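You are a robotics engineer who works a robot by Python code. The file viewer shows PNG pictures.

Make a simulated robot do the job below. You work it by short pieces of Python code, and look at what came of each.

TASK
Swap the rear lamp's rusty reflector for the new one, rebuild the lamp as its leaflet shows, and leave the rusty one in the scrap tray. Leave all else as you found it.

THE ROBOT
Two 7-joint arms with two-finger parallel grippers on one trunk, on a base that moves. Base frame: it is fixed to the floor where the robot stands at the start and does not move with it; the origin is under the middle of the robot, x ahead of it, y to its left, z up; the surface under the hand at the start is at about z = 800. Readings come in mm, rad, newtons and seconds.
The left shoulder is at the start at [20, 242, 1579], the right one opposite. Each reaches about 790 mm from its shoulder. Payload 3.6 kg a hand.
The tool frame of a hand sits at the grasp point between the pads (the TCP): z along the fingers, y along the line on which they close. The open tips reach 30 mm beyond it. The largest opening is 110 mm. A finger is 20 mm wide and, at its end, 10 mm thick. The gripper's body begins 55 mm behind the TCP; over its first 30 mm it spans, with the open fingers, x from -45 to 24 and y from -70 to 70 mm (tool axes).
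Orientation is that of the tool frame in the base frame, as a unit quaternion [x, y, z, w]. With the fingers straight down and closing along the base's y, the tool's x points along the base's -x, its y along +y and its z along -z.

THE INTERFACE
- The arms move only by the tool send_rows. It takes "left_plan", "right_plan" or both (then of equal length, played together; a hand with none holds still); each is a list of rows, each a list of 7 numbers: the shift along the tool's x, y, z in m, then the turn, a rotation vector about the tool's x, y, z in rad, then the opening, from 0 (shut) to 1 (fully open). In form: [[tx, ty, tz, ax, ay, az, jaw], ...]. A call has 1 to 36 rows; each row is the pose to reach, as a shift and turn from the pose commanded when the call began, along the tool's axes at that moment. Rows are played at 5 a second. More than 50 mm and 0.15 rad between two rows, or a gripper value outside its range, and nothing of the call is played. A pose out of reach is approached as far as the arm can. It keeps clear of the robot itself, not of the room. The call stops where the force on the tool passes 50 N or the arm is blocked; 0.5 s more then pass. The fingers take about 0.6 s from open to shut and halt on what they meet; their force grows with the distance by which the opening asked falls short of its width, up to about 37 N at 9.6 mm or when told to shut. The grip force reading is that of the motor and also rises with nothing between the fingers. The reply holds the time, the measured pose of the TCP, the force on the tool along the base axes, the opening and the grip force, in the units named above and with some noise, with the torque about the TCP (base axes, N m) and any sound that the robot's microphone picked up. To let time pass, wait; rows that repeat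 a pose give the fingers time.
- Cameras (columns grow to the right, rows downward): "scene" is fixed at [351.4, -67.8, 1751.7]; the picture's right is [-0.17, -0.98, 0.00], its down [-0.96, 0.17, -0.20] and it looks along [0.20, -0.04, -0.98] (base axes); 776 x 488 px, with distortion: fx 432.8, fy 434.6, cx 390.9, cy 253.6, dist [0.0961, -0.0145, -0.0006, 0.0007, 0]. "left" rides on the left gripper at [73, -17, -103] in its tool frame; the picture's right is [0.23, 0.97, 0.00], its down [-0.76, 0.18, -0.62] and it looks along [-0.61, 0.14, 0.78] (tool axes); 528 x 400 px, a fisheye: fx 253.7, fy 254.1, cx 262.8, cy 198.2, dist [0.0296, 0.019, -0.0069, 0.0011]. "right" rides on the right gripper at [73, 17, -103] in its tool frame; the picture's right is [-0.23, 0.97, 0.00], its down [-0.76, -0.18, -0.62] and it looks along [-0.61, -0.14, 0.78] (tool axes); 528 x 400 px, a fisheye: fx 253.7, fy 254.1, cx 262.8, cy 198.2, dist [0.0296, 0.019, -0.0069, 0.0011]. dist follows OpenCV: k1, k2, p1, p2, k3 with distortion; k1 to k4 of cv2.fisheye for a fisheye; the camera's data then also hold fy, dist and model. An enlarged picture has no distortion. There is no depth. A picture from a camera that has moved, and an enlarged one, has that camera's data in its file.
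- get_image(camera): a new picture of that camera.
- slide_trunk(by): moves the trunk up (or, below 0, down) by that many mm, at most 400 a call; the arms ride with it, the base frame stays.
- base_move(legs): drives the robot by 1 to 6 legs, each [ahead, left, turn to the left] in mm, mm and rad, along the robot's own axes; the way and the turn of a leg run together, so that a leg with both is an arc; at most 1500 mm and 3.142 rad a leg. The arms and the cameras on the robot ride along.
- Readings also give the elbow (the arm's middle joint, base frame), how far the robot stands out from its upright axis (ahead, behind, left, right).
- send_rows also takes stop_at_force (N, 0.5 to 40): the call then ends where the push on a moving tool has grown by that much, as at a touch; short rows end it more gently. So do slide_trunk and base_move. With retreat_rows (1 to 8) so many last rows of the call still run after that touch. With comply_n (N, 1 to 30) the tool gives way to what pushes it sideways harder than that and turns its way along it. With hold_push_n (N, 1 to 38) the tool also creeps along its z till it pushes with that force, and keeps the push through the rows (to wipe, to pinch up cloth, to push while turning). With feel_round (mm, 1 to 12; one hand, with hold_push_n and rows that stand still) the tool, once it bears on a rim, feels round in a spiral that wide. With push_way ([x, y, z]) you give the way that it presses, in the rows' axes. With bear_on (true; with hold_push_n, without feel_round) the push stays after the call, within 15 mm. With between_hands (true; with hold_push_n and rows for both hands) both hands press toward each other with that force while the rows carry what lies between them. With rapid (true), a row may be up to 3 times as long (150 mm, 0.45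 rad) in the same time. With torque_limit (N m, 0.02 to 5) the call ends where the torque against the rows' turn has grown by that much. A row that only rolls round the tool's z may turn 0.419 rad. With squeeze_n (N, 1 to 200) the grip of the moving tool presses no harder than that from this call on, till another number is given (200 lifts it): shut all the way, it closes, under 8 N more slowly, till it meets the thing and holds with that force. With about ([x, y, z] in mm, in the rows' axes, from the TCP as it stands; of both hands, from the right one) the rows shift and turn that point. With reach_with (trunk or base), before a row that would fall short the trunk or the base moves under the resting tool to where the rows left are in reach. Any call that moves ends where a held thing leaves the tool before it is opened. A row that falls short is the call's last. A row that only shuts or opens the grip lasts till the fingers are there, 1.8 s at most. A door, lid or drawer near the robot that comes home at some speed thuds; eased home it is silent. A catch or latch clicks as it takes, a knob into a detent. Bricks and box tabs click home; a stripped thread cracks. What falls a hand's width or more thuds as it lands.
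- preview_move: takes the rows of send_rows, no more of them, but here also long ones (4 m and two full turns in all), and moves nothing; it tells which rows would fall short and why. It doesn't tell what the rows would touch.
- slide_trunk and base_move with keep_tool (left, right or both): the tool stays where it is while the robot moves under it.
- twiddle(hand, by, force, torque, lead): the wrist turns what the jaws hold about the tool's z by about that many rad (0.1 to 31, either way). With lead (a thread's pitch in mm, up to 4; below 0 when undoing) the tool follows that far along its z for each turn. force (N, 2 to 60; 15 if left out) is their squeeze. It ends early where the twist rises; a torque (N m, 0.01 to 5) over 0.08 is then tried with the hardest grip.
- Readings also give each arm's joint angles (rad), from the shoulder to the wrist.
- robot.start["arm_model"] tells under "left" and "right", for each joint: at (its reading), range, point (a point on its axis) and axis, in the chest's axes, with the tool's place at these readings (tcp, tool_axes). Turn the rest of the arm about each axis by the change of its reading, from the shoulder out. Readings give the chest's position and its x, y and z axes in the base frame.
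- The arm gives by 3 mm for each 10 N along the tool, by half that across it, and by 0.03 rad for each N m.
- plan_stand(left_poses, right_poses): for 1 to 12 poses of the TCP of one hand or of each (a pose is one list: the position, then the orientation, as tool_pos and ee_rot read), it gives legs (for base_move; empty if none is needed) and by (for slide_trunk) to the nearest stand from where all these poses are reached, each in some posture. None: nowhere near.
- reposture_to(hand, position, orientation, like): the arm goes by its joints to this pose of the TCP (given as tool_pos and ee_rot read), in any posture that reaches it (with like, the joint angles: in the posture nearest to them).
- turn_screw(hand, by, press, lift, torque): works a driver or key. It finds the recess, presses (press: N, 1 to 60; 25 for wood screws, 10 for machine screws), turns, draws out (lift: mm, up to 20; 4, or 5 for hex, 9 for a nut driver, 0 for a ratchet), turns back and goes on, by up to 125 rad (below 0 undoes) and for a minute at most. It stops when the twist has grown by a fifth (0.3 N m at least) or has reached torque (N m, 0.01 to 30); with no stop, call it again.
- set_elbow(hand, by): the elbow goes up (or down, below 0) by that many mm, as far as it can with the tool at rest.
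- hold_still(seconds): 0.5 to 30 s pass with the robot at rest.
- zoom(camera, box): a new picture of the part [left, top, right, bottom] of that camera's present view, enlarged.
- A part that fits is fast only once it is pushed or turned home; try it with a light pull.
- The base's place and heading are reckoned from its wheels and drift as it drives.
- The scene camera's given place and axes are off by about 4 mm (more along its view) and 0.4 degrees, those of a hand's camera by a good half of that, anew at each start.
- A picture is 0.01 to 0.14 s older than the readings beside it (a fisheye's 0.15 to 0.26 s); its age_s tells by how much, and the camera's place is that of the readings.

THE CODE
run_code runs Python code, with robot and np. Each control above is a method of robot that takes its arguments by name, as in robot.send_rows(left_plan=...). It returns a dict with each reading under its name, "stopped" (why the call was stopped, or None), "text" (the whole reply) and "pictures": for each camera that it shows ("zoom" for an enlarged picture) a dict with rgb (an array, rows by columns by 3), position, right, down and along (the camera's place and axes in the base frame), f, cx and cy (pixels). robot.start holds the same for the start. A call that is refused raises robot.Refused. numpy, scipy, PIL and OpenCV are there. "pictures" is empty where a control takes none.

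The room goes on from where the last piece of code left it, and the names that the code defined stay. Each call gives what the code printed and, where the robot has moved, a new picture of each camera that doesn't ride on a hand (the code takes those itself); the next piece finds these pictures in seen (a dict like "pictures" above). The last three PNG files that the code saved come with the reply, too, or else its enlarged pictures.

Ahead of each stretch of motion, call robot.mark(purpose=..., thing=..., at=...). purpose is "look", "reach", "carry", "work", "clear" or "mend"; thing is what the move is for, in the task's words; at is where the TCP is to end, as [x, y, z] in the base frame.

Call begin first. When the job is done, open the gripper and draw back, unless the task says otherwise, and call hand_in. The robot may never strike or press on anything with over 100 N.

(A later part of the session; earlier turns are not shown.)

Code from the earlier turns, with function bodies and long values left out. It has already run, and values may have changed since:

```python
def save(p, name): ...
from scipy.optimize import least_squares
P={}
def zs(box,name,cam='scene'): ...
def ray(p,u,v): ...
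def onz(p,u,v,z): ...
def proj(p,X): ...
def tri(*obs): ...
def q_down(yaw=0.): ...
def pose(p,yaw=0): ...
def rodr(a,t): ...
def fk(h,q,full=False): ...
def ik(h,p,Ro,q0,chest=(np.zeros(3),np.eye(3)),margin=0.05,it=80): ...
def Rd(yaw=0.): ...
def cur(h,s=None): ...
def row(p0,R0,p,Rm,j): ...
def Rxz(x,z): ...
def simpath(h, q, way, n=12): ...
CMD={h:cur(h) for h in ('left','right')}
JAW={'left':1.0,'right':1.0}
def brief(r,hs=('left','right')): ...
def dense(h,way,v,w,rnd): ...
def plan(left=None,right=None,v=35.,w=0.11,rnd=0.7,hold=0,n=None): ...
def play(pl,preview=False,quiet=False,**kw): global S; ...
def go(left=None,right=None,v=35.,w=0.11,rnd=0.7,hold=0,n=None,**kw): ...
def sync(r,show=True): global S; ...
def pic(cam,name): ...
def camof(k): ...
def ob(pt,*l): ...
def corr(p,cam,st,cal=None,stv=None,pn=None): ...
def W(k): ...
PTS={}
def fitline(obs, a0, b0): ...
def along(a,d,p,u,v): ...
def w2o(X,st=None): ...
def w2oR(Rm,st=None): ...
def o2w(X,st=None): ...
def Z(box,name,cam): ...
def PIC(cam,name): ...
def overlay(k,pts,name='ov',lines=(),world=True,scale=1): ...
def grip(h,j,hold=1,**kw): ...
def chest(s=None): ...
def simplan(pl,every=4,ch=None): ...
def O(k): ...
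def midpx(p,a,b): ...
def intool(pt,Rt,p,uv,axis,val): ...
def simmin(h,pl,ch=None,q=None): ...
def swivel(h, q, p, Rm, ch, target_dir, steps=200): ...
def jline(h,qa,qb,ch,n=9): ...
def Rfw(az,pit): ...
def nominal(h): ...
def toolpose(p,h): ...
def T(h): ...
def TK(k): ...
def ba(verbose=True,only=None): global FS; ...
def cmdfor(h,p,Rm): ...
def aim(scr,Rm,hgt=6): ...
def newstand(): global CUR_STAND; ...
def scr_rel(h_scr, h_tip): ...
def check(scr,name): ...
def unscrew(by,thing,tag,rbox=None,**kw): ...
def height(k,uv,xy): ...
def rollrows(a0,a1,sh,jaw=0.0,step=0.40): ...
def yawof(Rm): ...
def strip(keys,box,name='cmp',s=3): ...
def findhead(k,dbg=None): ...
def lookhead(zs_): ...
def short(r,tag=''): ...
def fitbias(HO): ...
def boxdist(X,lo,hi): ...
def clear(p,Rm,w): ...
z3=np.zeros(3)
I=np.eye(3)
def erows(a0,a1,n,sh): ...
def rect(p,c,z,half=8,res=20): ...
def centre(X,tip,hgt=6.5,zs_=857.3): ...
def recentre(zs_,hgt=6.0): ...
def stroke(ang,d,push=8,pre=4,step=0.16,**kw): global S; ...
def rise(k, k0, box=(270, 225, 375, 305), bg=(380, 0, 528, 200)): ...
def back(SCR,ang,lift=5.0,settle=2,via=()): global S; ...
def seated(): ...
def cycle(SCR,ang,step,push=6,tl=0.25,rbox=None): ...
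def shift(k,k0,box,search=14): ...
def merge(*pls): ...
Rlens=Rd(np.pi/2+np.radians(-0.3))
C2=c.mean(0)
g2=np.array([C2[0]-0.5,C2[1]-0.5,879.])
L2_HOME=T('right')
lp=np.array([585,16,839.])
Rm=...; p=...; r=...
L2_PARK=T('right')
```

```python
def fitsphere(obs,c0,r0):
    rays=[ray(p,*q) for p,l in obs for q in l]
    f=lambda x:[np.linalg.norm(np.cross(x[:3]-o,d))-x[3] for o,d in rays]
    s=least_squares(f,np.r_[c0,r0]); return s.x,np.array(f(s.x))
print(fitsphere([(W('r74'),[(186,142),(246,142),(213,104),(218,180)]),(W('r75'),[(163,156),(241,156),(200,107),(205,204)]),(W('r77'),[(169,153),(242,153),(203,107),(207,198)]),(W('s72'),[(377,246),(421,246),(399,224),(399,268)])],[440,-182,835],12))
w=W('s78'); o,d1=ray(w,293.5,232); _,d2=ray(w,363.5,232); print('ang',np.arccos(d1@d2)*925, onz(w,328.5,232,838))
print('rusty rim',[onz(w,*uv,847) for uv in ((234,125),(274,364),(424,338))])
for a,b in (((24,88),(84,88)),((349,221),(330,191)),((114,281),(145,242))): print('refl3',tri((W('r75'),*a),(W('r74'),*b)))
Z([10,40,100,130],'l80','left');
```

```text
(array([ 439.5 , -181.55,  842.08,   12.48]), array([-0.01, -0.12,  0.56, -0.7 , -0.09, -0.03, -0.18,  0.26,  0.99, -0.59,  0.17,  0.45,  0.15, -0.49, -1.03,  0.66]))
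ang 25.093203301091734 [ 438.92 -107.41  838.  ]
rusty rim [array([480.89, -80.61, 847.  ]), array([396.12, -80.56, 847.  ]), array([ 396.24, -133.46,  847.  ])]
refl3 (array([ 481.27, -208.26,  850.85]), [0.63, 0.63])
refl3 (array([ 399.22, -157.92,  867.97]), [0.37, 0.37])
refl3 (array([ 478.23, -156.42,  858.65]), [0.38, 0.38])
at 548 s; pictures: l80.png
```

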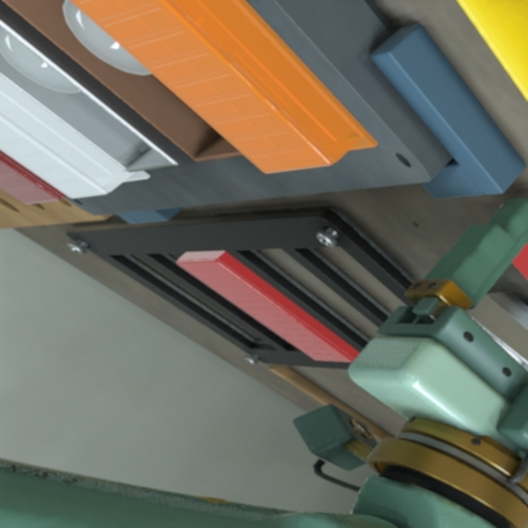

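```python
w80=W('l80')
print('refl3 far-left rim',tri((w80,178,165),(W('s72'),339,179),(W('r75'),114,281),(W('r74'),145,242)))
print('hole FL',tri((w80,404,160),(W('s72'),64,203)))
print('lens1 corner',tri((w80,266,173),(W('s78'),186,122)))
# new reflector: collar and funnel
for nm,obs in (('collar foot',[('s4',571,283),('r7',321,350)]),('collar foot2',[('l8',60,329),('r7',321,350),('s4',571,283)]),('hole a',[('s4',332,267),('l8',254,252),('l6',224,395)]),('hole b',[('s4',409,232),('l8',196,305),('l6',196,426)]),('funnel top',[('s4',221,247),('l8',378,241),('l6',279,380)])):
    print(nm,tri(*[(W(k),u,v) for k,u,v in obs]))
NR_=np.array([PTS['nr%d'%i] for i in range(4)]); print(NR_,NR_.mean(0),[np.linalg.norm(NR_[i]-NR_[(i+1)%4]) for i in range(4)])
```

```text
refl3 far-left rim (array([ 480.92, -154.72,  850.16]), [0.67, 0.76, 0.83, 0.95])
hole FL (array([494.65,   1.15, 838.64]), [0.12, 0.12])
lens1 corner (array([483.16, -64.11, 861.43]), [0.53, 0.53])
collar foot (array([ 591.7 , -139.84,  832.82]), [0.24, 0.24])
collar foot2 (array([ 592.82, -139.4 ,  829.36]), [0.68, 0.51, 0.69])
hole a (array([615.09, -77.63, 802.27]), [0.05, 0.55, 0.56])
hole b (array([ 621.5 , -100.08,  803.08]), [0.29, 0.3, 0.35])
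funnel top (array([617.02, -49.24, 830.46]), [0.74, 0.73, 1.15])
[[ 620.07  -44.73  846.75]
 [ 642.5  -124.09  849.18]
 [ 592.91 -139.17  848.29]
 [ 569.4   -59.85  847.92]] [606.22 -91.96 848.03] [np.float64(82.5101363177791), np.float64(51.83549458618117), np.float64(82.73578611317149), np.float64(52.89919629733135)]
at 548 s; pictures: none, as the robot has not moved
```

```python
CMD['right']=(L2_PARK[0],CMD['right'][1]); p,Rm=CMD['right']; L2_PARKCMD=(p.copy(),Rm.copy())
b2=w2o([439.3,-107.4,842]); gb=b2+[0,0,22]; print(gb)
robot.mark(purpose='clear',thing='second lens',at=(p+[0,0,60]).tolist())
play({'right':[(p,Rm,0.95)]},quiet=True)
robot.mark(purpose='reach',thing='bulb',at=gb.tolist())
go(right=[(p+[0,0,32],None,0.95,0.7),(p+[-12,-10,78],None,0.38),(gb+[10,8,48],Rlens),(gb+[0,0,32],Rlens)],v=36,rnd=0.6,hold=2)
PIC('right','pr81'); Z([170,40,350,220],'r81','right');
```

```text
[ 440.11 -105.52  864.  ]
t 551.5 stopped: None
  right [ 440.1 -107.6  895.1] dp [-0.01 -2.08 -0.9 ] dr(mrad) [ 3. -0. -6.] F [0.5, 0.3, 0.1] T [0.0, -0.01, 0.02] w 44.4 gf 0.1
     q [ 0.6   0.56 -1.23  1.97  1.35 -1.97  0.32] elbow [331.3, -373.6, 1097.4]
  base [133.1, 6.5, 0.006] out [419.0, 317.0, 616.0, 453.0] chest [151.3, 8.8, 1329.8] [0.9987, 0.007, -0.0506]
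  >> right joints allow a turn about the tool's z of: [3.142, -3.316]
  >> stops so far: 1
at 551 s; pictures: scene, pr81.png, r81.png
```

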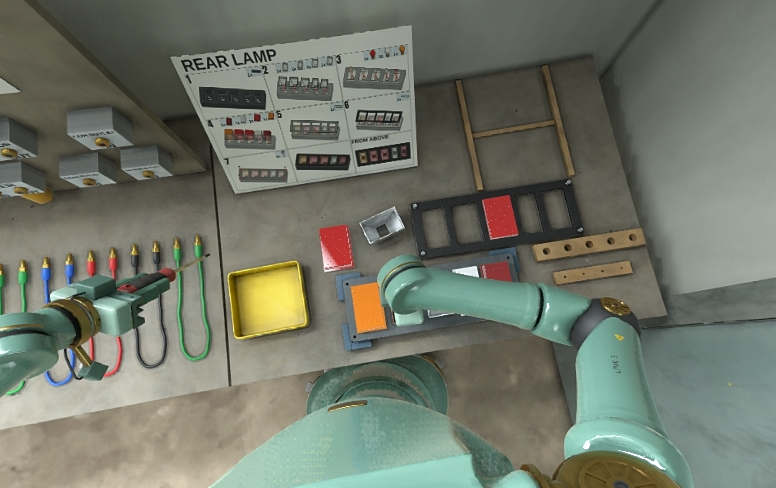

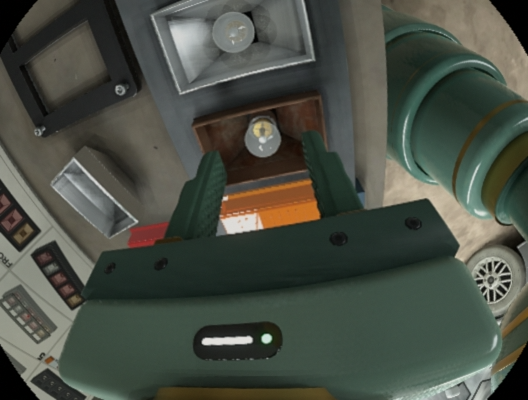

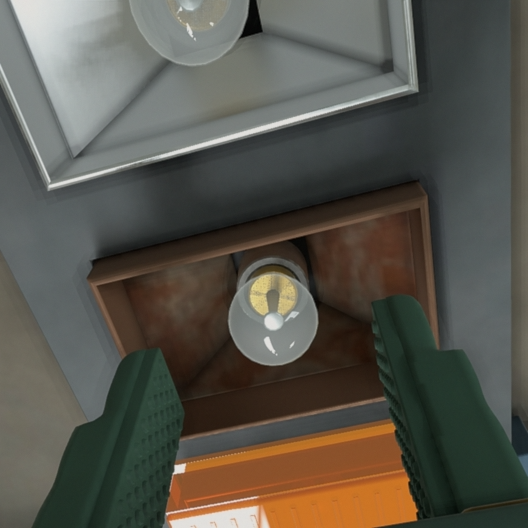

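```python
x,e=fitsphere([(W('r81'),[(228.5,321),(318.5,321),(273,365.5),(241,353),(305,353),(242,290)]),(W('s78'),[(293.5,232),(363.5,232),(328.5,196.5),(328.5,267)])],[440,-107,842],12.5); print(x,e,w2o(x[:3]))
print('rusty rim',[tri((W('r81'),*a),(W('s78'),*b)) for a,b in (((427,195),(424,338)),)], onz(O('r81'),88,278,850.5),onz(O('r81'),427,195,850.5))
B2=w2o(x[:3]); gb=B2+[0,0,22]
go(right=[(gb,Rlens,0.36)],v=12,rnd=0.5,hold=2,quiet=True); print(T('right')[0])
Z([200,100,330,230],'r82','right');
```

```text
[ 439.02 -107.23  843.27   12.33] [ 0.38 -0.31 -0.14  0.49 -0.2  -0.27 -0.07  0.08 -0.48  0.51] [ 439.83 -105.35  843.27]
rusty rim [(array([ 396.37, -133.06,  850.38]), [0.35, 0.35])] [ 482.04 -130.92  850.5 ] [ 397.46 -130.95  850.5 ]
[ 440.53 -108.34  865.87]
at 553 s; pictures: scene, r82.png
```

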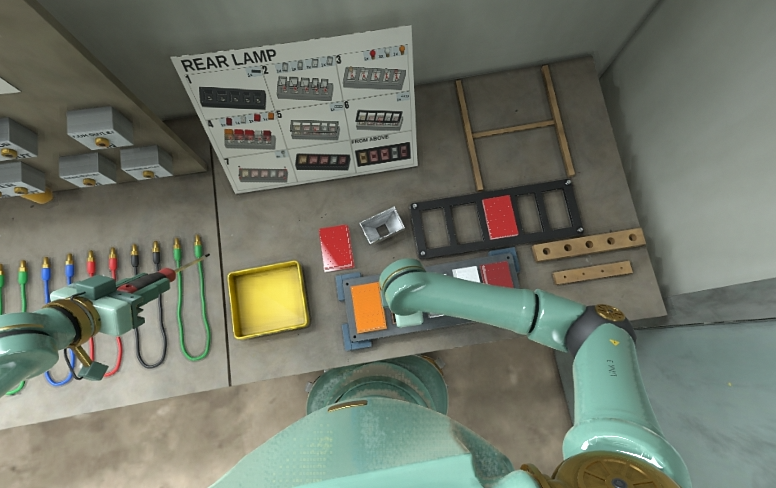

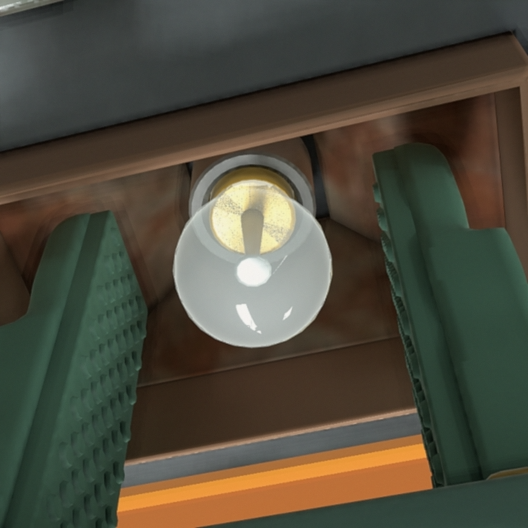

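```python
def sphere_r(p,uvs,c0,r):
    rays=[ray(p,*q) for q in uvs]
    s=least_squares(lambda x:[np.linalg.norm(np.cross(x-o,d))-r for o,d in rays],c0); return s.x
ct=sphere_r(TK('r82'),[(173.5,270),(332,270),(253,348),(197,325),(309,325),(192,218),(314,218)],[0,0,22],12.4); print(ct)
pt,Rt=T('right'); print('by pose',Rt.T@(B2-pt))
ctz=intool(z3,I,TK('r82'),(253,269),2,pt[2]-843); print(ctz)
p,Rm=CMD['right']; p=p+Rm@np.array([ctz[0],ctz[1],0])
play({'right':[(p,Rm,0.36),(p,Rm,0.36)]+[(p,Rm,0.0)]*4},squeeze_n=14)
B_HOME=T('right'); B_CMD=(p.copy(),Rm.copy()); print(B_HOME[0])
Z([200,100,330,230],'r83','right');
```

```text
[-2.39 -0.62 23.31]
by pose [-2.92  0.69 22.6 ]
[-2.06 -0.52 22.87]
t 555.9 stopped: None
  right [ 441.9 -105.3  865. ] dp [ 1.54 -2.01 -0.27] dr(mrad) [-1.  4.  2.] F [-2.0, -0.7, -0.2] T [0.04, -0.05, -0.04] w 23.4 gf 11.2
     q [ 0.56  0.54 -1.24  1.87  1.26 -1.87  0.23] elbow [317.9, -366.1, 1084.1]
  base [133.1, 6.5, 0.006] out [419.0, 317.0, 615.0, 445.0] chest [151.3, 8.6, 1329.8] [0.9987, 0.007, -0.0506]
  >> right joints allow a turn about the tool's z of: [3.316, -3.316]
  >> stops so far: 1
[ 441.29 -104.39  865.91]
at 556 s; pictures: scene, r83.png
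```

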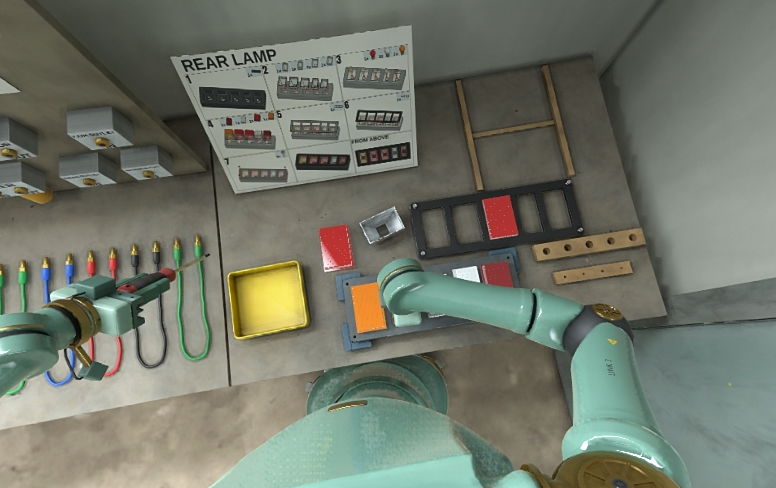

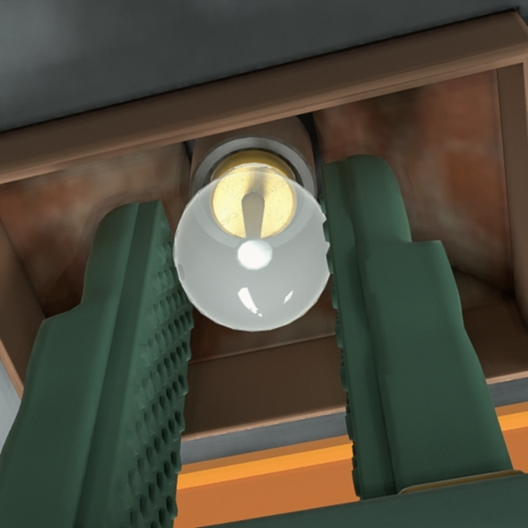

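```python
p,Rm=CMD['right']; p=p+[-0.7,-0.3,0]; B_CMD=(p.copy(),Rm.copy())
robot.mark(purpose='work',thing='bulb',at=(p+[0,0,16]).tolist())
r=play({'right':[(p+[0,0,z],Rm,0.0) for z in (0,1,2.2,3.5,5,7,10,13,16)]},stop_at_force=7)
print(T('right')[0]); Z([200,100,330,230],'r84','right');
```

```text
t 558.4 stopped: None
  right [ 438.9 -105.9  880.6] dp [-0.76 -2.31 -0.67] dr(mrad) [ 1.  1. -3.] F [0.0, 0.5, -0.3] T [0.02, 0.01, 0.02] w 23.4 gf 11.0
     q [ 0.58  0.55 -1.24  1.93  1.3  -1.93  0.29] elbow [325.2, -369.7, 1091.8]
  base [133.1, 6.5, 0.006] out [419.0, 317.0, 616.0, 449.0] chest [151.3, 8.7, 1329.8] [0.9987, 0.007, -0.0506]
  >> right joints allow a turn about the tool's z of: [3.316, -3.316]
  >> heard: pop
  >> stops so far: 1
[ 438.03 -105.1   881.72]
at 558 s; pictures: scene, r84.png
```

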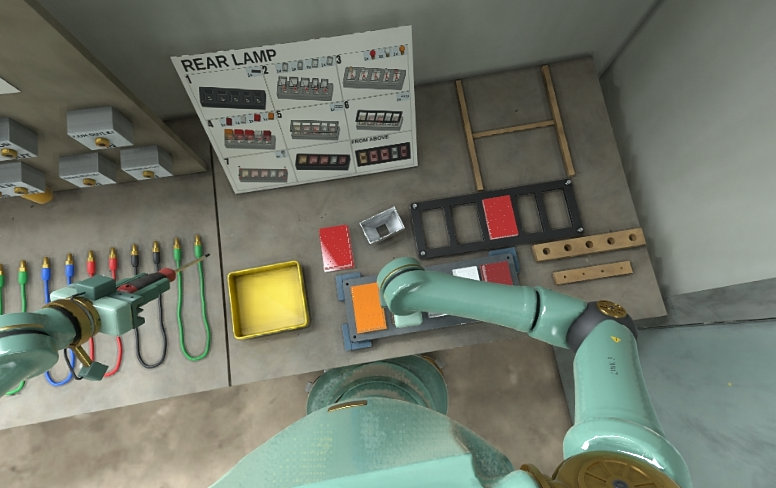

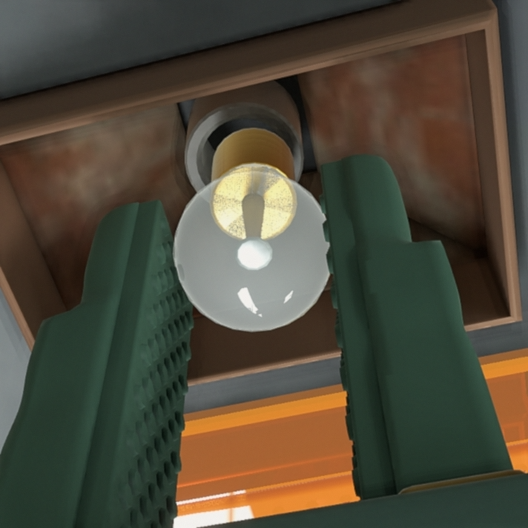

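```python
k=TK('r84'); cg=sphere_r(k,[(174,250),(255,331.5),(198,306),(311,306),(190,204),(318,204)],[0,0,22],12.4); print('globe',cg)
print('base bottom rim',intool(z3,I,k,(252,127),0,cg[0]+7.5),'base top',intool(z3,I,k,(254,203),0,cg[0]))
p,Rm=CMD['right']; off=p-T('right')[0]; print('cmd-meas',off)
bh=w2o(PTS['bh0']); tgt=bh+[0,0,64]; tgt[1]+=1.5; print(bh)
robot.mark(purpose='carry',thing='bulb',at=(bh+[0,0,41]).tolist())
pl=plan(right=[(p+[0,0,58],None),(np.r_[tgt[:2]+[-6,35],p[2]+58],None),(tgt+[0,0,15],None),(tgt,None,None,0.6)],v=36,rnd=0.6,hold=2)
print(simmin('right',pl['right']))
if simmin('right',pl['right'])[0]>-560:
    play(pl); Z([200,70,330,200],'r85','right'); PIC('right','pr85')
```

```text
globe [-0.26  0.04 24.94]
base bottom rim [ 7.24  1.41 56.07] base top [-0.26  0.04 41.73]
cmd-meas [ 1.63  1.5  -0.45]
[ 496.89 -432.45  818.6 ]
(np.float64(-516.0), array([ 248., -508., 1199.]), array([ 0.44,  1.15, -0.89,  1.61,  1.52, -1.37, -0.78]), np.float64(0.0))
t 561.9 stopped: None
  right [ 496.7 -433.7  884.4] dp [-0.19 -2.75  1.8 ] dr(mrad) [-6. -3. -3.] F [0.1, -0.7, 0.1] T [0.02, -0.01, -0.01] w 23.4 gf 11.1
     q [ 0.45  1.16 -0.9   1.61  1.52 -1.36 -0.78] elbow [247.3, -509.3, 1204.5]
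  base [133.1, 6.5, 0.006] out [419.0, 317.0, 615.0, 588.0] chest [151.3, 8.5, 1329.9] [0.9987, 0.007, -0.0506]
  >> right joints allow a turn about the tool's z of: [3.665, -2.094]
  >> stops so far: 1
at 562 s; pictures: scene, r85.png, pr85.png
```

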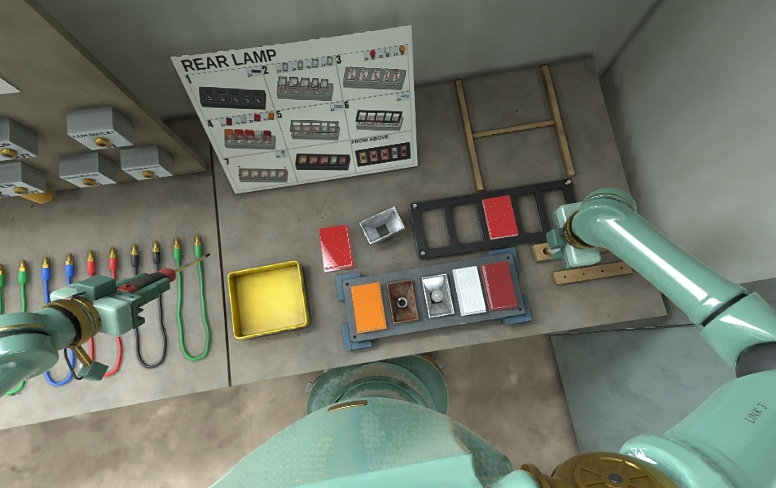

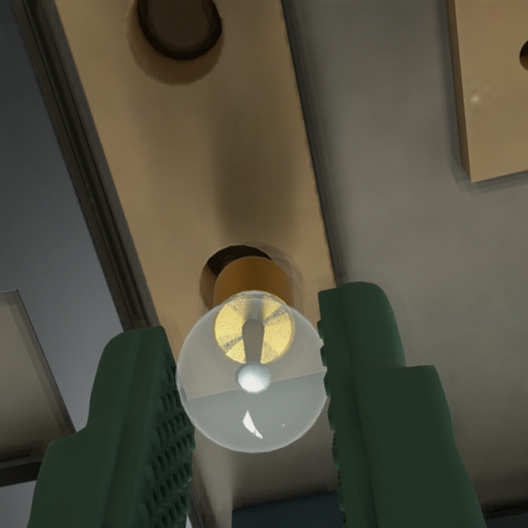

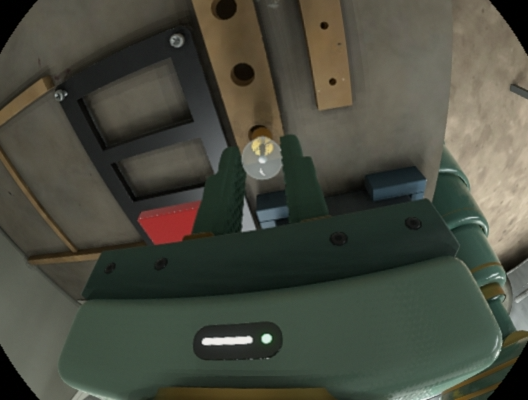

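```python
def circ(k,uvs,zt):
    X=np.array([intool(z3,I,k,uv,2,zt) for uv in uvs])[:,:2]
    s=least_squares(lambda x:np.linalg.norm(X-x[:2],axis=1)-x[2],[*X.mean(0),8]); return s.x
pt,Rt=T('right'); k=TK('r85'); zt=pt[2]-818
print(pt,Rt[:,2]*100)
h=circ(k,[(200,290),(207,262),(225,247),(248,241),(275,248),(295,267),(303,290),(206,308)],zt); print('hole',h)
print('next hole',circ(k,[(127,25),(140,66),(178,84),(212,68),(224,35)],zt))
print('base foot',circ(k,[(215,290),(222,270),(236,259),(252,255),(270,259),(285,272),(292,290)],56.),'top',circ(k,[(215,328),(254,364),(294,328),(254,293)],41.7))
```

```text
[ 496.27 -433.35  884.53] [   0.28   -0.43 -100.  ]
hole [-3.92 -1.47 10.15]
next hole [44.27 -3.27  8.22]
base foot [ 0.19 -0.01  7.24] top [-0.37  0.12  6.93]
at 562 s; pictures: none, as the robot has not moved
```

```python
X=np.array([intool(z3,I,k,uv,2,zt) for uv in [(200,290),(207,264),(222,249),(243,244),(205,306),(265,250)]])[:,:2]
s=least_squares(lambda x:np.linalg.norm(X-x,axis=1)-8.22,[-2,-2]); print(s.x,s.fun)
hc=(s.x+np.array([44.27-46.1,-3.27+0.4]))/2; print(hc)
p,Rm=CMD['right']; p=p+Rm@np.r_[hc-[0.1,0],0]
go(right=[(p-[0,0,5],Rm)],v=6,hold=1,quiet=True)
pt,Rt=T('right'); print(pt); Z([200,70,330,200],'r86','right');
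```

```text
[-2.34 -3.11] [ 0.09 -0.3  -0.02  0.14  0.45  0.35]
[-2.09 -2.99]
[ 498.62 -430.16  878.6 ]
at 563 s; pictures: scene, r86.png
```

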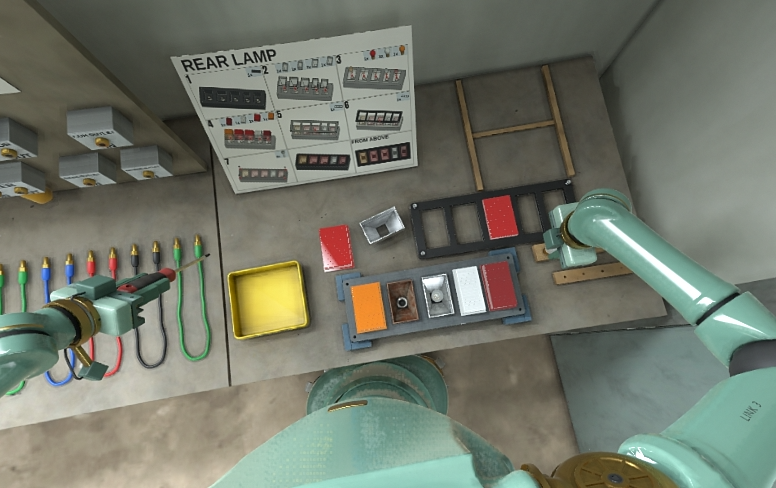

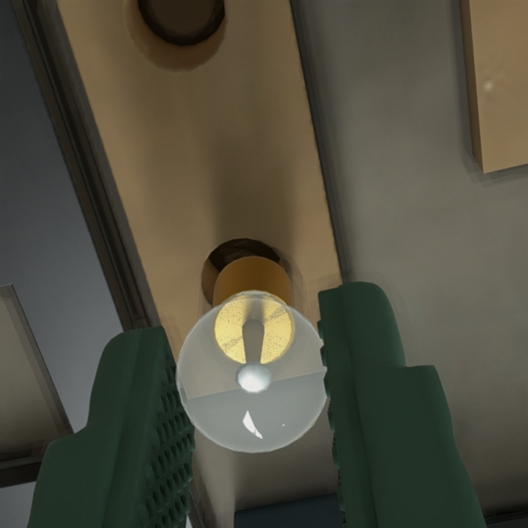

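```python
k=TK('r86'); zt=pt[2]-818; print(Rt[:,2]*100)
X=np.array([intool(z3,I,k,uv,2,zt) for uv in [(202,285),(208,260),(224,244),(246,238),(207,303),(270,245),(287,261)]])[:,:2]
s=least_squares(lambda x:np.linalg.norm(X-x,axis=1)-8.22,[-2,-2]); print(s.x,s.fun)
print('next hole',circ(k,[(126,12),(139,52),(179,71),(214,54),(227,20)],zt))
print('bulb length from rack view: z of foot if r=7.5:',[circ(k,[(215,290),(222,270),(236,259),(252,255),(270,259),(285,272),(292,290)],z) for z in (54,58)])
```

```text
[   0.22   -0.46 -100.  ]
[ 0.92 -1.41] [ 0.19 -0.11 -0.05  0.09  0.66  0.16  0.59]
next hole [47.4  -1.81  8.19]
bulb length from rack view: z of foot if r=7.5: [array([1.07, 0.2 , 7.15]), array([-0.7 , -0.22,  7.33])]
at 563 s; pictures: none, as the robot has not moved
```

```python
p,Rm=CMD['right']; p=p+Rm@np.array([1.0,-1.4,0])
r=play({'right':[(p-[0,0,z],Rm,0.0) for z in (0,1,3,6,9,13,17,20,22,24)]},stop_at_force=2.5)
print(T('right')[0]); Z([200,70,330,200],'r87','right');
```

```text
t 564.5 stopped: stopped in row 5 (right hand): the force on the tool changed by as much as was asked; the commanded pose now lies on the row's line, as far along as the tool got
  right [ 502.6 -430.2  875.4] dp [0. 0. 0.] dr(mrad) [0. 0. 0.] F [-0.6, -0.3, -0.5] T [0.01, 0.02, -0.02] w 23.4 gf 11.8
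     q [ 0.46  1.13 -0.91  1.58  1.5  -1.36 -0.79] elbow [252.8, -505.1, 1193.8]
  base [133.1, 6.5, 0.006] out [424.0, 317.0, 616.0, 584.0] chest [151.2, 8.6, 1329.8] [0.9987, 0.0071, -0.0505]
  >> right joints allow a turn about the tool's z of: [3.665, -2.094]
  >> stops so far: 1
  >> stopped in row 5 (right hand): the force on the tool changed by as much as was asked; the commanded pose now lies on the row's line, as far along as the tool got
[ 501.81 -430.49  874.23]
at 565 s; pictures: scene, r87.png
```

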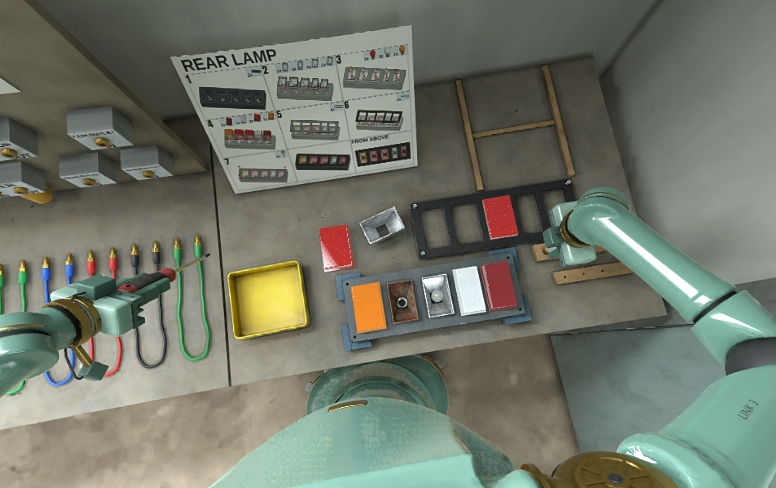

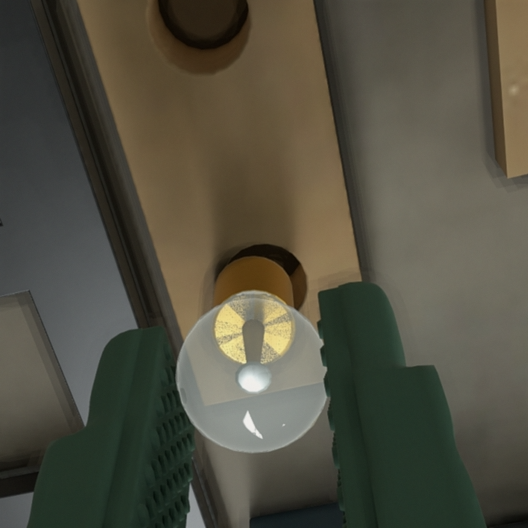

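```python
k=TK('r87'); pt,Rt=T('right'); zt=pt[2]-818
X=np.array([intool(z3,I,k,uv,2,zt) for uv in [(220,271),(236,251),(260,243),(285,250),(302,266),(308,288),(303,308)]])[:,:2]
s=least_squares(lambda x:np.linalg.norm(X-x,axis=1)-8.22,[0,0]); print(zt,s.x,s.fun)
print('next hole',circ(k,[(147,12),(160,55),(200,74),(236,56),(249,20)],zt))
p,Rm=CMD['right']; print(p,pt)
p=p+Rm@np.r_[s.x-[0.2,0],0]*0.9
r=play({'right':[(p-[0,0,z],Rm,0.0) for z in (-0.7,-0.7,0,2,5,9,13,16,18,20)]},stop_at_force=2.5)
print(T('right')[0]); Z([200,70,330,200],'r88','right');
```

```text
56.23490156773846 [0.86 2.11] [ 0.39  0.28  0.14 -0.18 -0.07  0.19  0.59]
next hole [46.96  1.89  8.07]
[ 502.6 -430.2  875.4] [ 501.81 -430.49  874.23]
t 566.2 stopped: stopped in row 6 (right hand): the force on the tool changed by as much as was asked; the commanded pose now lies on the row's line, as far along as the tool got
  right [ 501.  -431.7  874.4] dp [0. 0. 0.] dr(mrad) [0. 0. 0.] F [0.9, 0.3, -0.1] T [-0.02, 0.01, -0.04] w 23.4 gf 10.7
     q [ 0.45  1.13 -0.91  1.58  1.5  -1.35 -0.79] elbow [249.6, -503.1, 1190.9]
  base [133.1, 6.5, 0.006] out [423.0, 317.0, 616.0, 584.0] chest [151.2, 8.7, 1329.9] [0.9987, 0.0071, -0.0505]
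  >> right joints allow a turn about the tool's z of: [3.665, -2.094]
  >> stops so far: 1
  >> stopped in row 6 (right hand): the force on the tool changed by as much as was asked; the commanded pose now lies on the row's line, as far along as the tool got
[ 500.81 -430.24  874.32]
at 566 s; pictures: scene, r88.png
```

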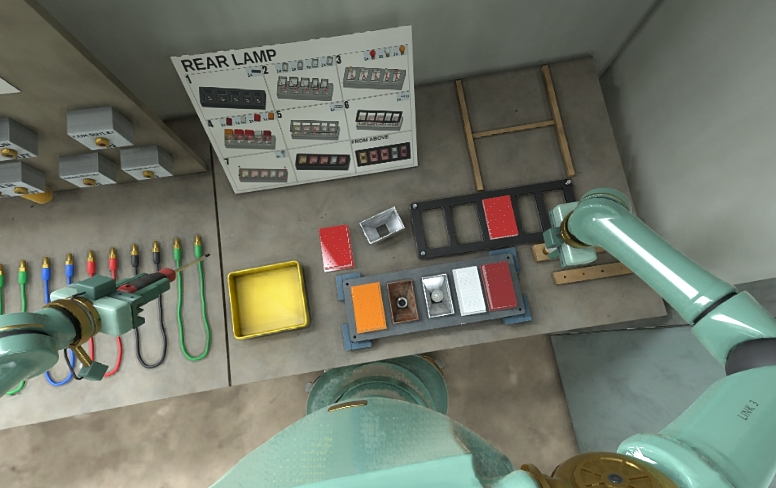

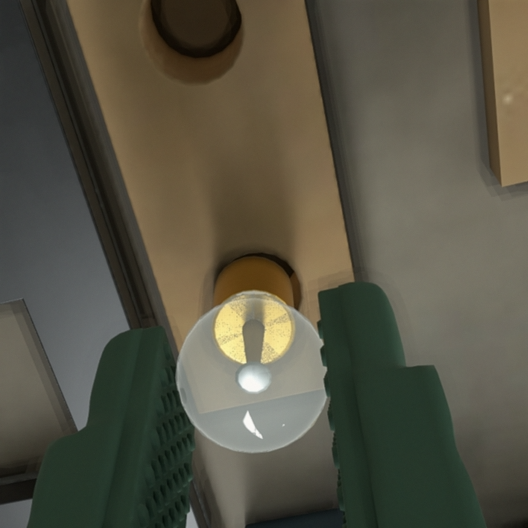

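```python
k=TK('r88'); pt,Rt=T('right'); zt=pt[2]-818
X=np.array([intool(z3,I,k,uv,2,zt) for uv in [(216,279),(232,260),(256,253),(280,259),(296,275),(302,296)]])[:,:2]
s=least_squares(lambda x:np.linalg.norm(X-x,axis=1)-8.15,[0,0]); print(zt,s.x,s.fun)
print('next hole',circ(k,[(140,22),(153,65),(193,84),(229,66),(242,30)],zt))
p,Rm=CMD['right']; d=Rm@np.r_[s.x-[0.2,0],0]
r=play({'right':[(p+d*f,Rm,0.0) for f in (0.5,1,1,1,1,1)]},hold_push_n=2)
print(T('right')[0]); Z([200,70,330,200],'r89','right');
```

```text
56.31908595400694 [-0.53  0.66] [ 0.2   0.09 -0.06 -0.07 -0.02  0.29]
next hole [45.79  0.4   8.12]
t 567.6 stopped: None
  right [ 500.4 -431.2  870.6] dp [0. 0. 0.] dr(mrad) [0. 0. 0.] F [-1.2, -0.3, 0.6] T [-0.01, 0.06, -0.05] w 23.4 gf 10.7
     q [ 0.45  1.12 -0.91  1.56  1.5  -1.35 -0.8 ] elbow [250.8, -501.7, 1189.2]
  base [133.1, 6.5, 0.006] out [423.0, 317.0, 615.0, 582.0] chest [151.2, 8.6, 1329.9] [0.9987, 0.007, -0.0505]
  >> right joints allow a turn about the tool's z of: [3.84, -2.094]
  >> stops so far: 1
[ 500.14 -431.13  869.63]
at 568 s; pictures: scene, r89.png
```

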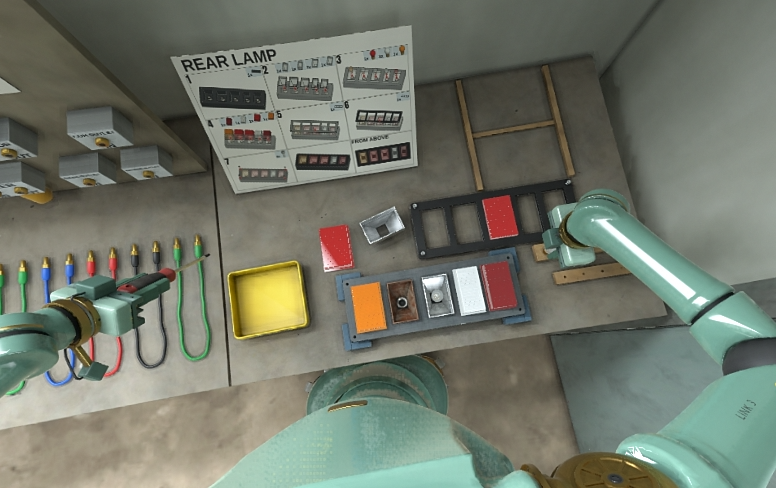

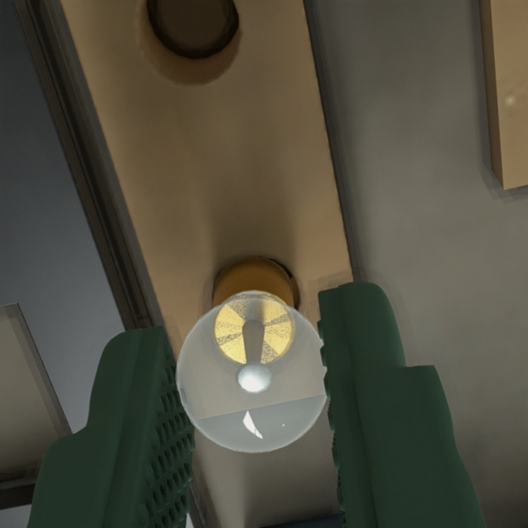

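```python
p,Rm=CMD['right']
r=play({'right':[(p+[-0.2,0,-z],Rm,0.0) for z in (2,5,8,11,13,15)]},stop_at_force=3)
print(T('right')[0]); Z([200,70,330,200],'r90','right');
```

```text
t 569.4 stopped: stopped in row 6 (right hand): the force on the tool changed by as much as was asked; the commanded pose now lies on the row's line, as far along as the tool got
  right [ 500.7 -431.8  858. ] dp [0. 0. 0.] dr(mrad) [0. 0. 0.] F [0.0, 0.3, 0.5] T [0.0, -0.01, -0.02] w 23.4 gf 11.3
     q [ 0.44  1.1  -0.91  1.53  1.48 -1.32 -0.82] elbow [253.9, -498.1, 1185.1]
  base [133.1, 6.5, 0.006] out [422.0, 317.0, 616.0, 579.0] chest [151.2, 8.7, 1329.8] [0.9987, 0.007, -0.0505]
  >> right joints allow a turn about the tool's z of: [3.84, -2.094]
  >> stops so far: 1
  >> stopped in row 6 (right hand): the force on the tool changed by as much as was asked; the commanded pose now lies on the row's line, as far along as the tool got
[ 499.71 -432.3   858.31]
at 569 s; pictures: scene, r90.png
```

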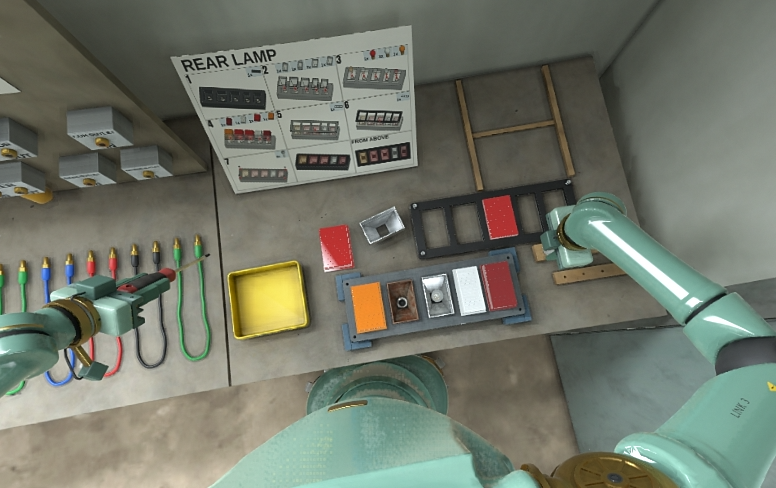

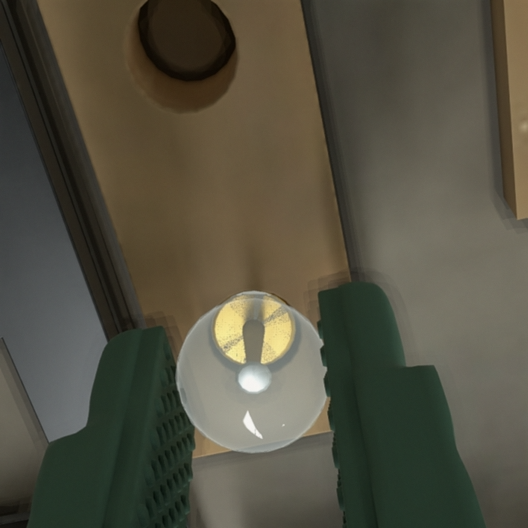

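```python
B_RACK=T('right'); CMD['right']=(B_RACK[0],CMD['right'][1]); p,Rm=CMD['right']
gr=np.array([439.7,-105.3,872.])
robot.mark(purpose='clear',thing='bulb',at=(p+[0,0,60]).tolist())
play({'right':[(p,Rm,0.36)]},quiet=True)
robot.mark(purpose='reach',thing='rusty reflector',at=gr.tolist())
go(right=[(p+[0,0,28],None,0.36,0.7),(p+[-6,25,66],None,0.92),(gr+[3,-25,50],Rlens),(gr+[0,0,28],Rlens)],v=38,rnd=0.6,hold=2)
PIC('right','pr91'); Z([150,40,370,230],'r91','right'); Z([520,225,600,275],'s91','scene');
```

```text
t 573.1 stopped: None
  right [ 438.  -102.7  901.2] dp [-1.7  2.6  1.2] dr(mrad) [1. 1. 5.] F [0.8, 0.0, -0.3] T [-0.01, 0.0, -0.03] w 101.3 gf 0.1
     q [ 0.61  0.56 -1.23  1.98  1.37 -2.    0.34] elbow [329.6, -373.4, 1096.2]
  base [133.1, 6.5, 0.006] out [419.0, 317.0, 616.0, 451.0] chest [151.4, 8.7, 1329.6] [0.9987, 0.007, -0.0507]
  >> right joints allow a turn about the tool's z of: [3.142, -3.316]
  >> stops so far: 1
at 573 s; pictures: scene, pr91.png, r91.png, s91.png
```

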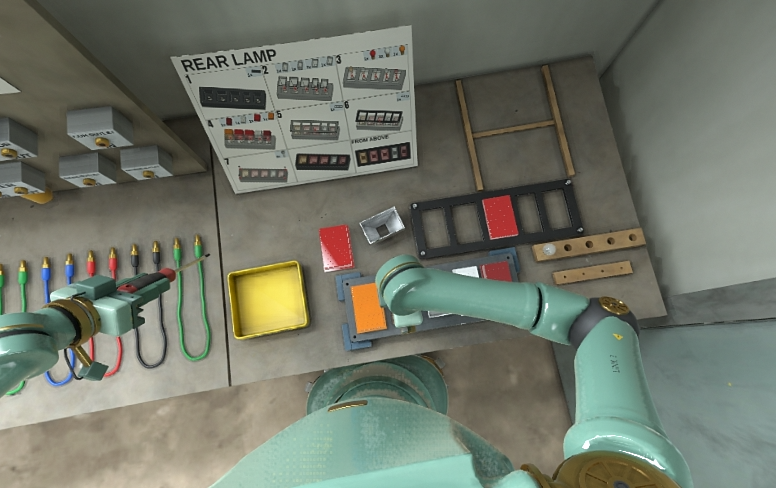

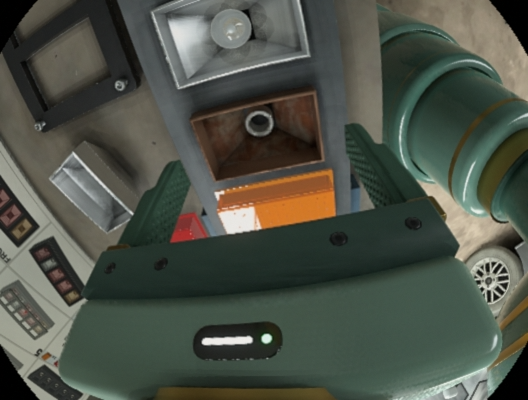

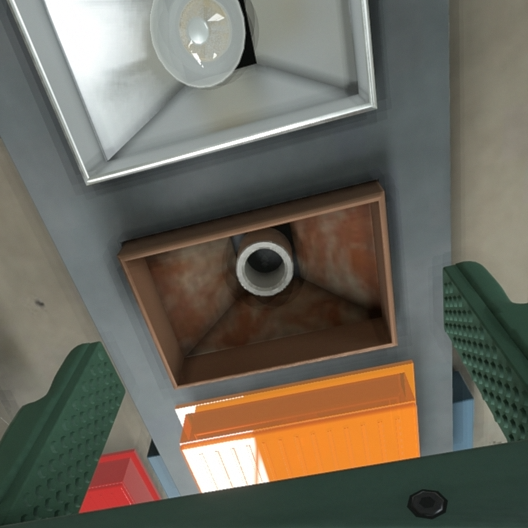

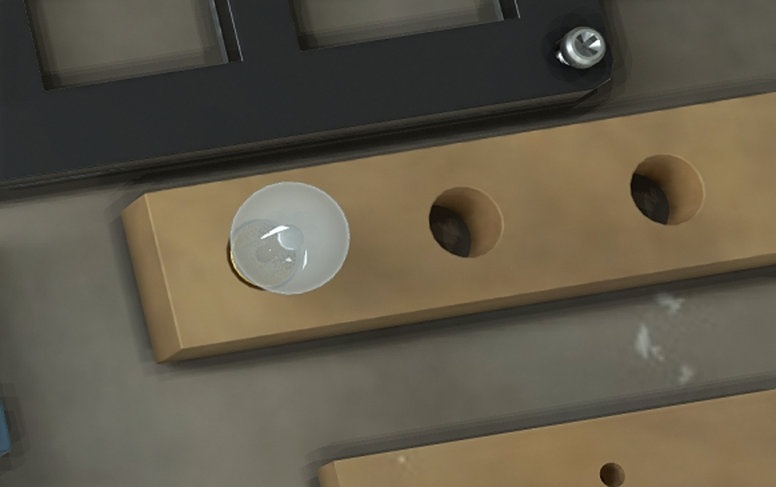

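```python
import inspect
print(CMD, JAW)
print(T('right'))
PIC('right','r92')
PIC('scene','s92')
from PIL import Image
Image.fromarray(P['r92']['rgb']).resize((1056,800)).save('a.png')
Image.fromarray(P['s92']['rgb']).resize((1552,976)).save('b.png')
```

```text
{'left': (array([ 519. ,  323.2, 1015.5]), array([[-0.8 ,  0.4 ,  0.45],
       [ 0.25,  0.9 , -0.35],
       [-0.55, -0.17, -0.82]])), 'right': (array([ 439.7, -105.3,  900. ]), array([[-0.01, -1.  ,  0.  ],
       [-1.  ,  0.01,  0.  ],
       [-0.  ,  0.  , -1.  ]]))} {'left': 0.0, 'right': 0.92}
(array([ 437.91, -103.96,  900.69]), array([[-0., -1., -0.],
       [-1.,  0.,  0.],
       [-0.,  0., -1.]]))
at 573 s; pictures: s92.png, a.png, b.png
```

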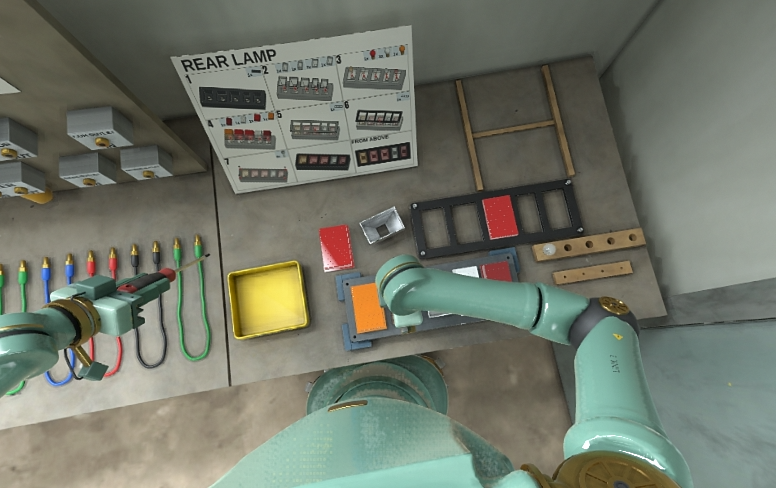

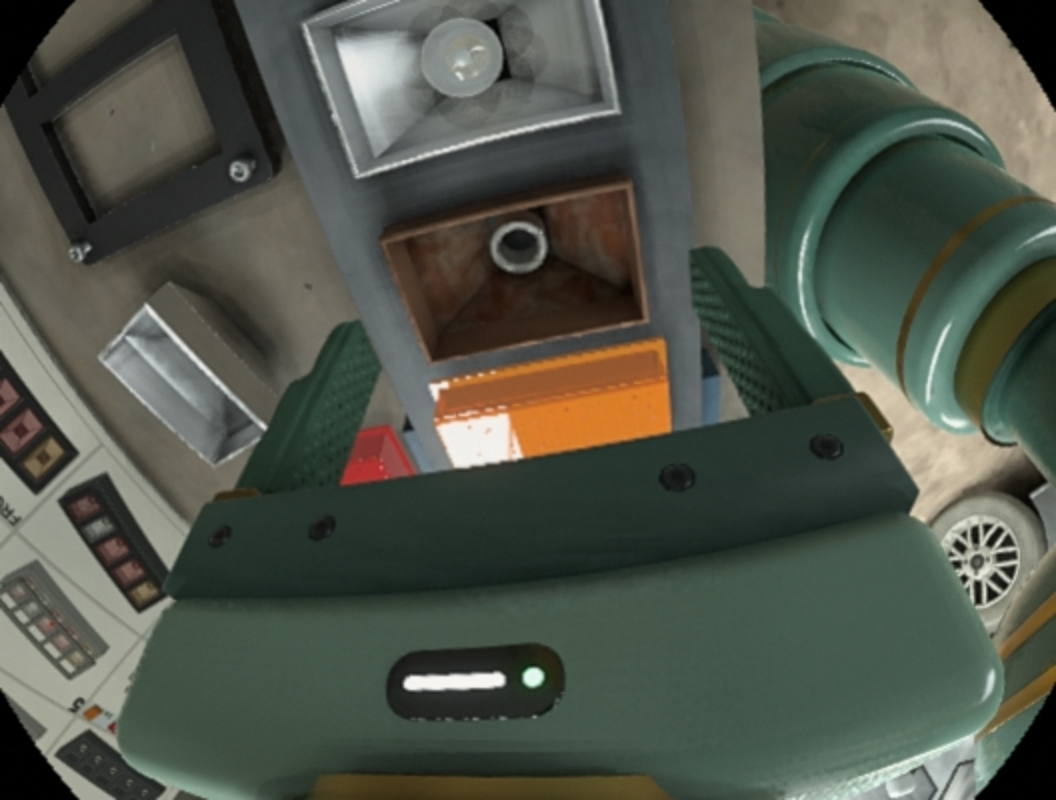

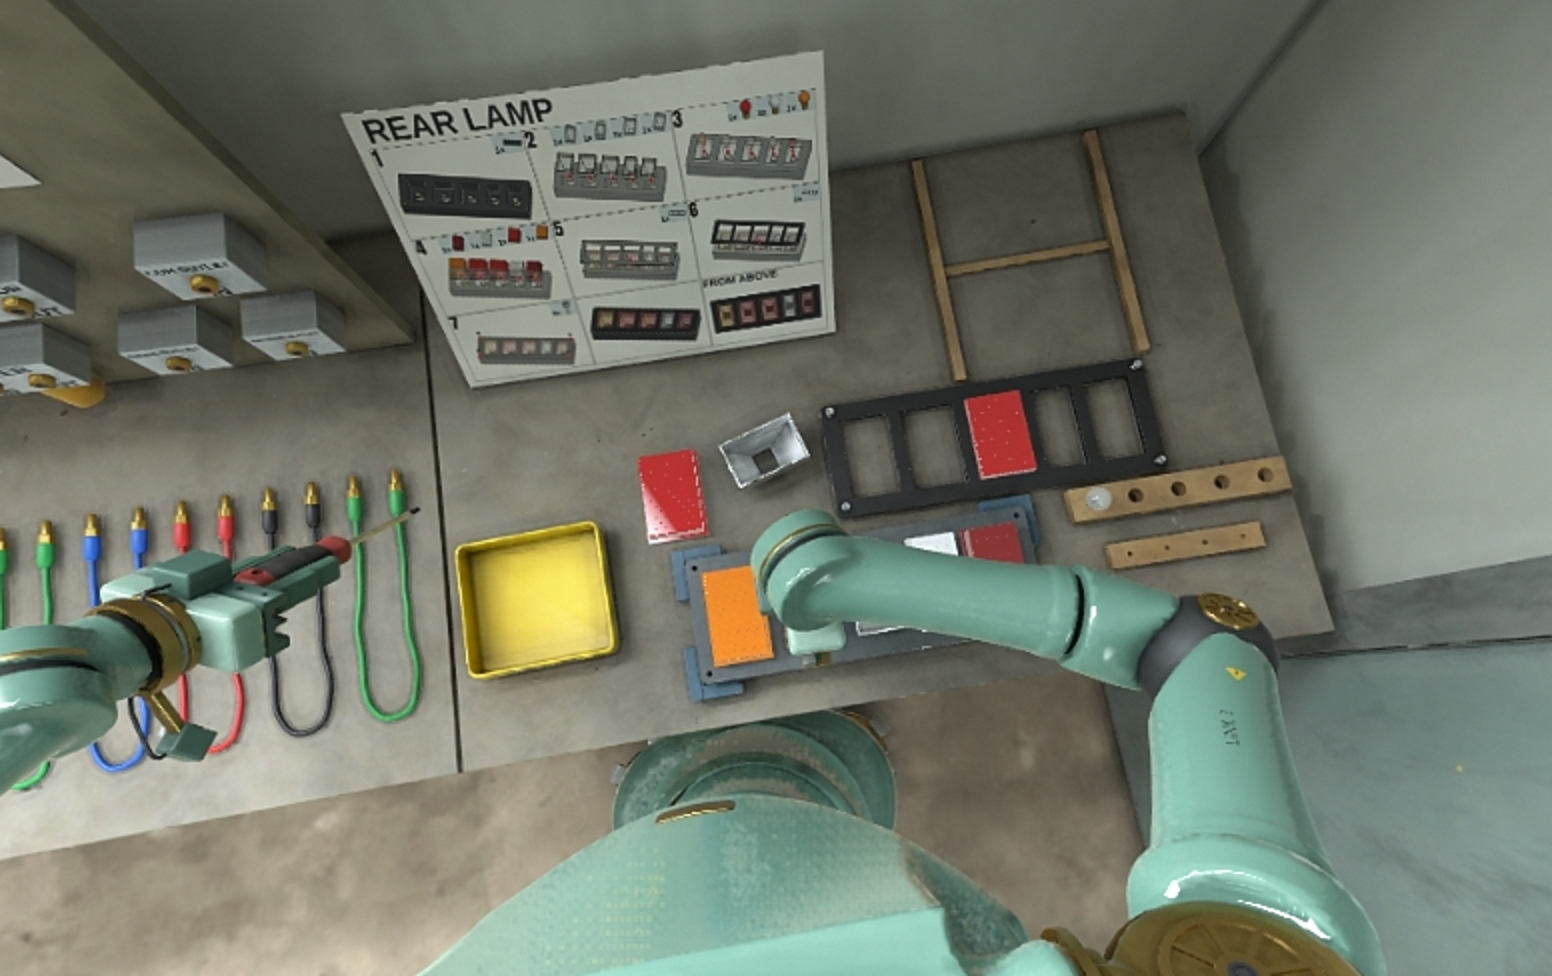

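```python
Z([180,80,340,200],'r92z','right')
Z([255,50,345,110],'s92l','scene')
Z([350,195,415,255],'s92n','scene')
p=O('r91')
for uv in [(118,258),(385,193),(397,345),(175,387)]:
    print(onz(p,*uv,850.5))
print(onz(p,265,269,820))
```

```text
[ 481.88 -130.8   850.5 ]
[ 396.79 -131.    850.5 ]
[397.25 -78.42 850.5 ]
[481.24 -79.29 850.5 ]
[ 439.97 -104.95  820.  ]
at 573 s; pictures: r92z.png, s92l.png, s92n.png
```

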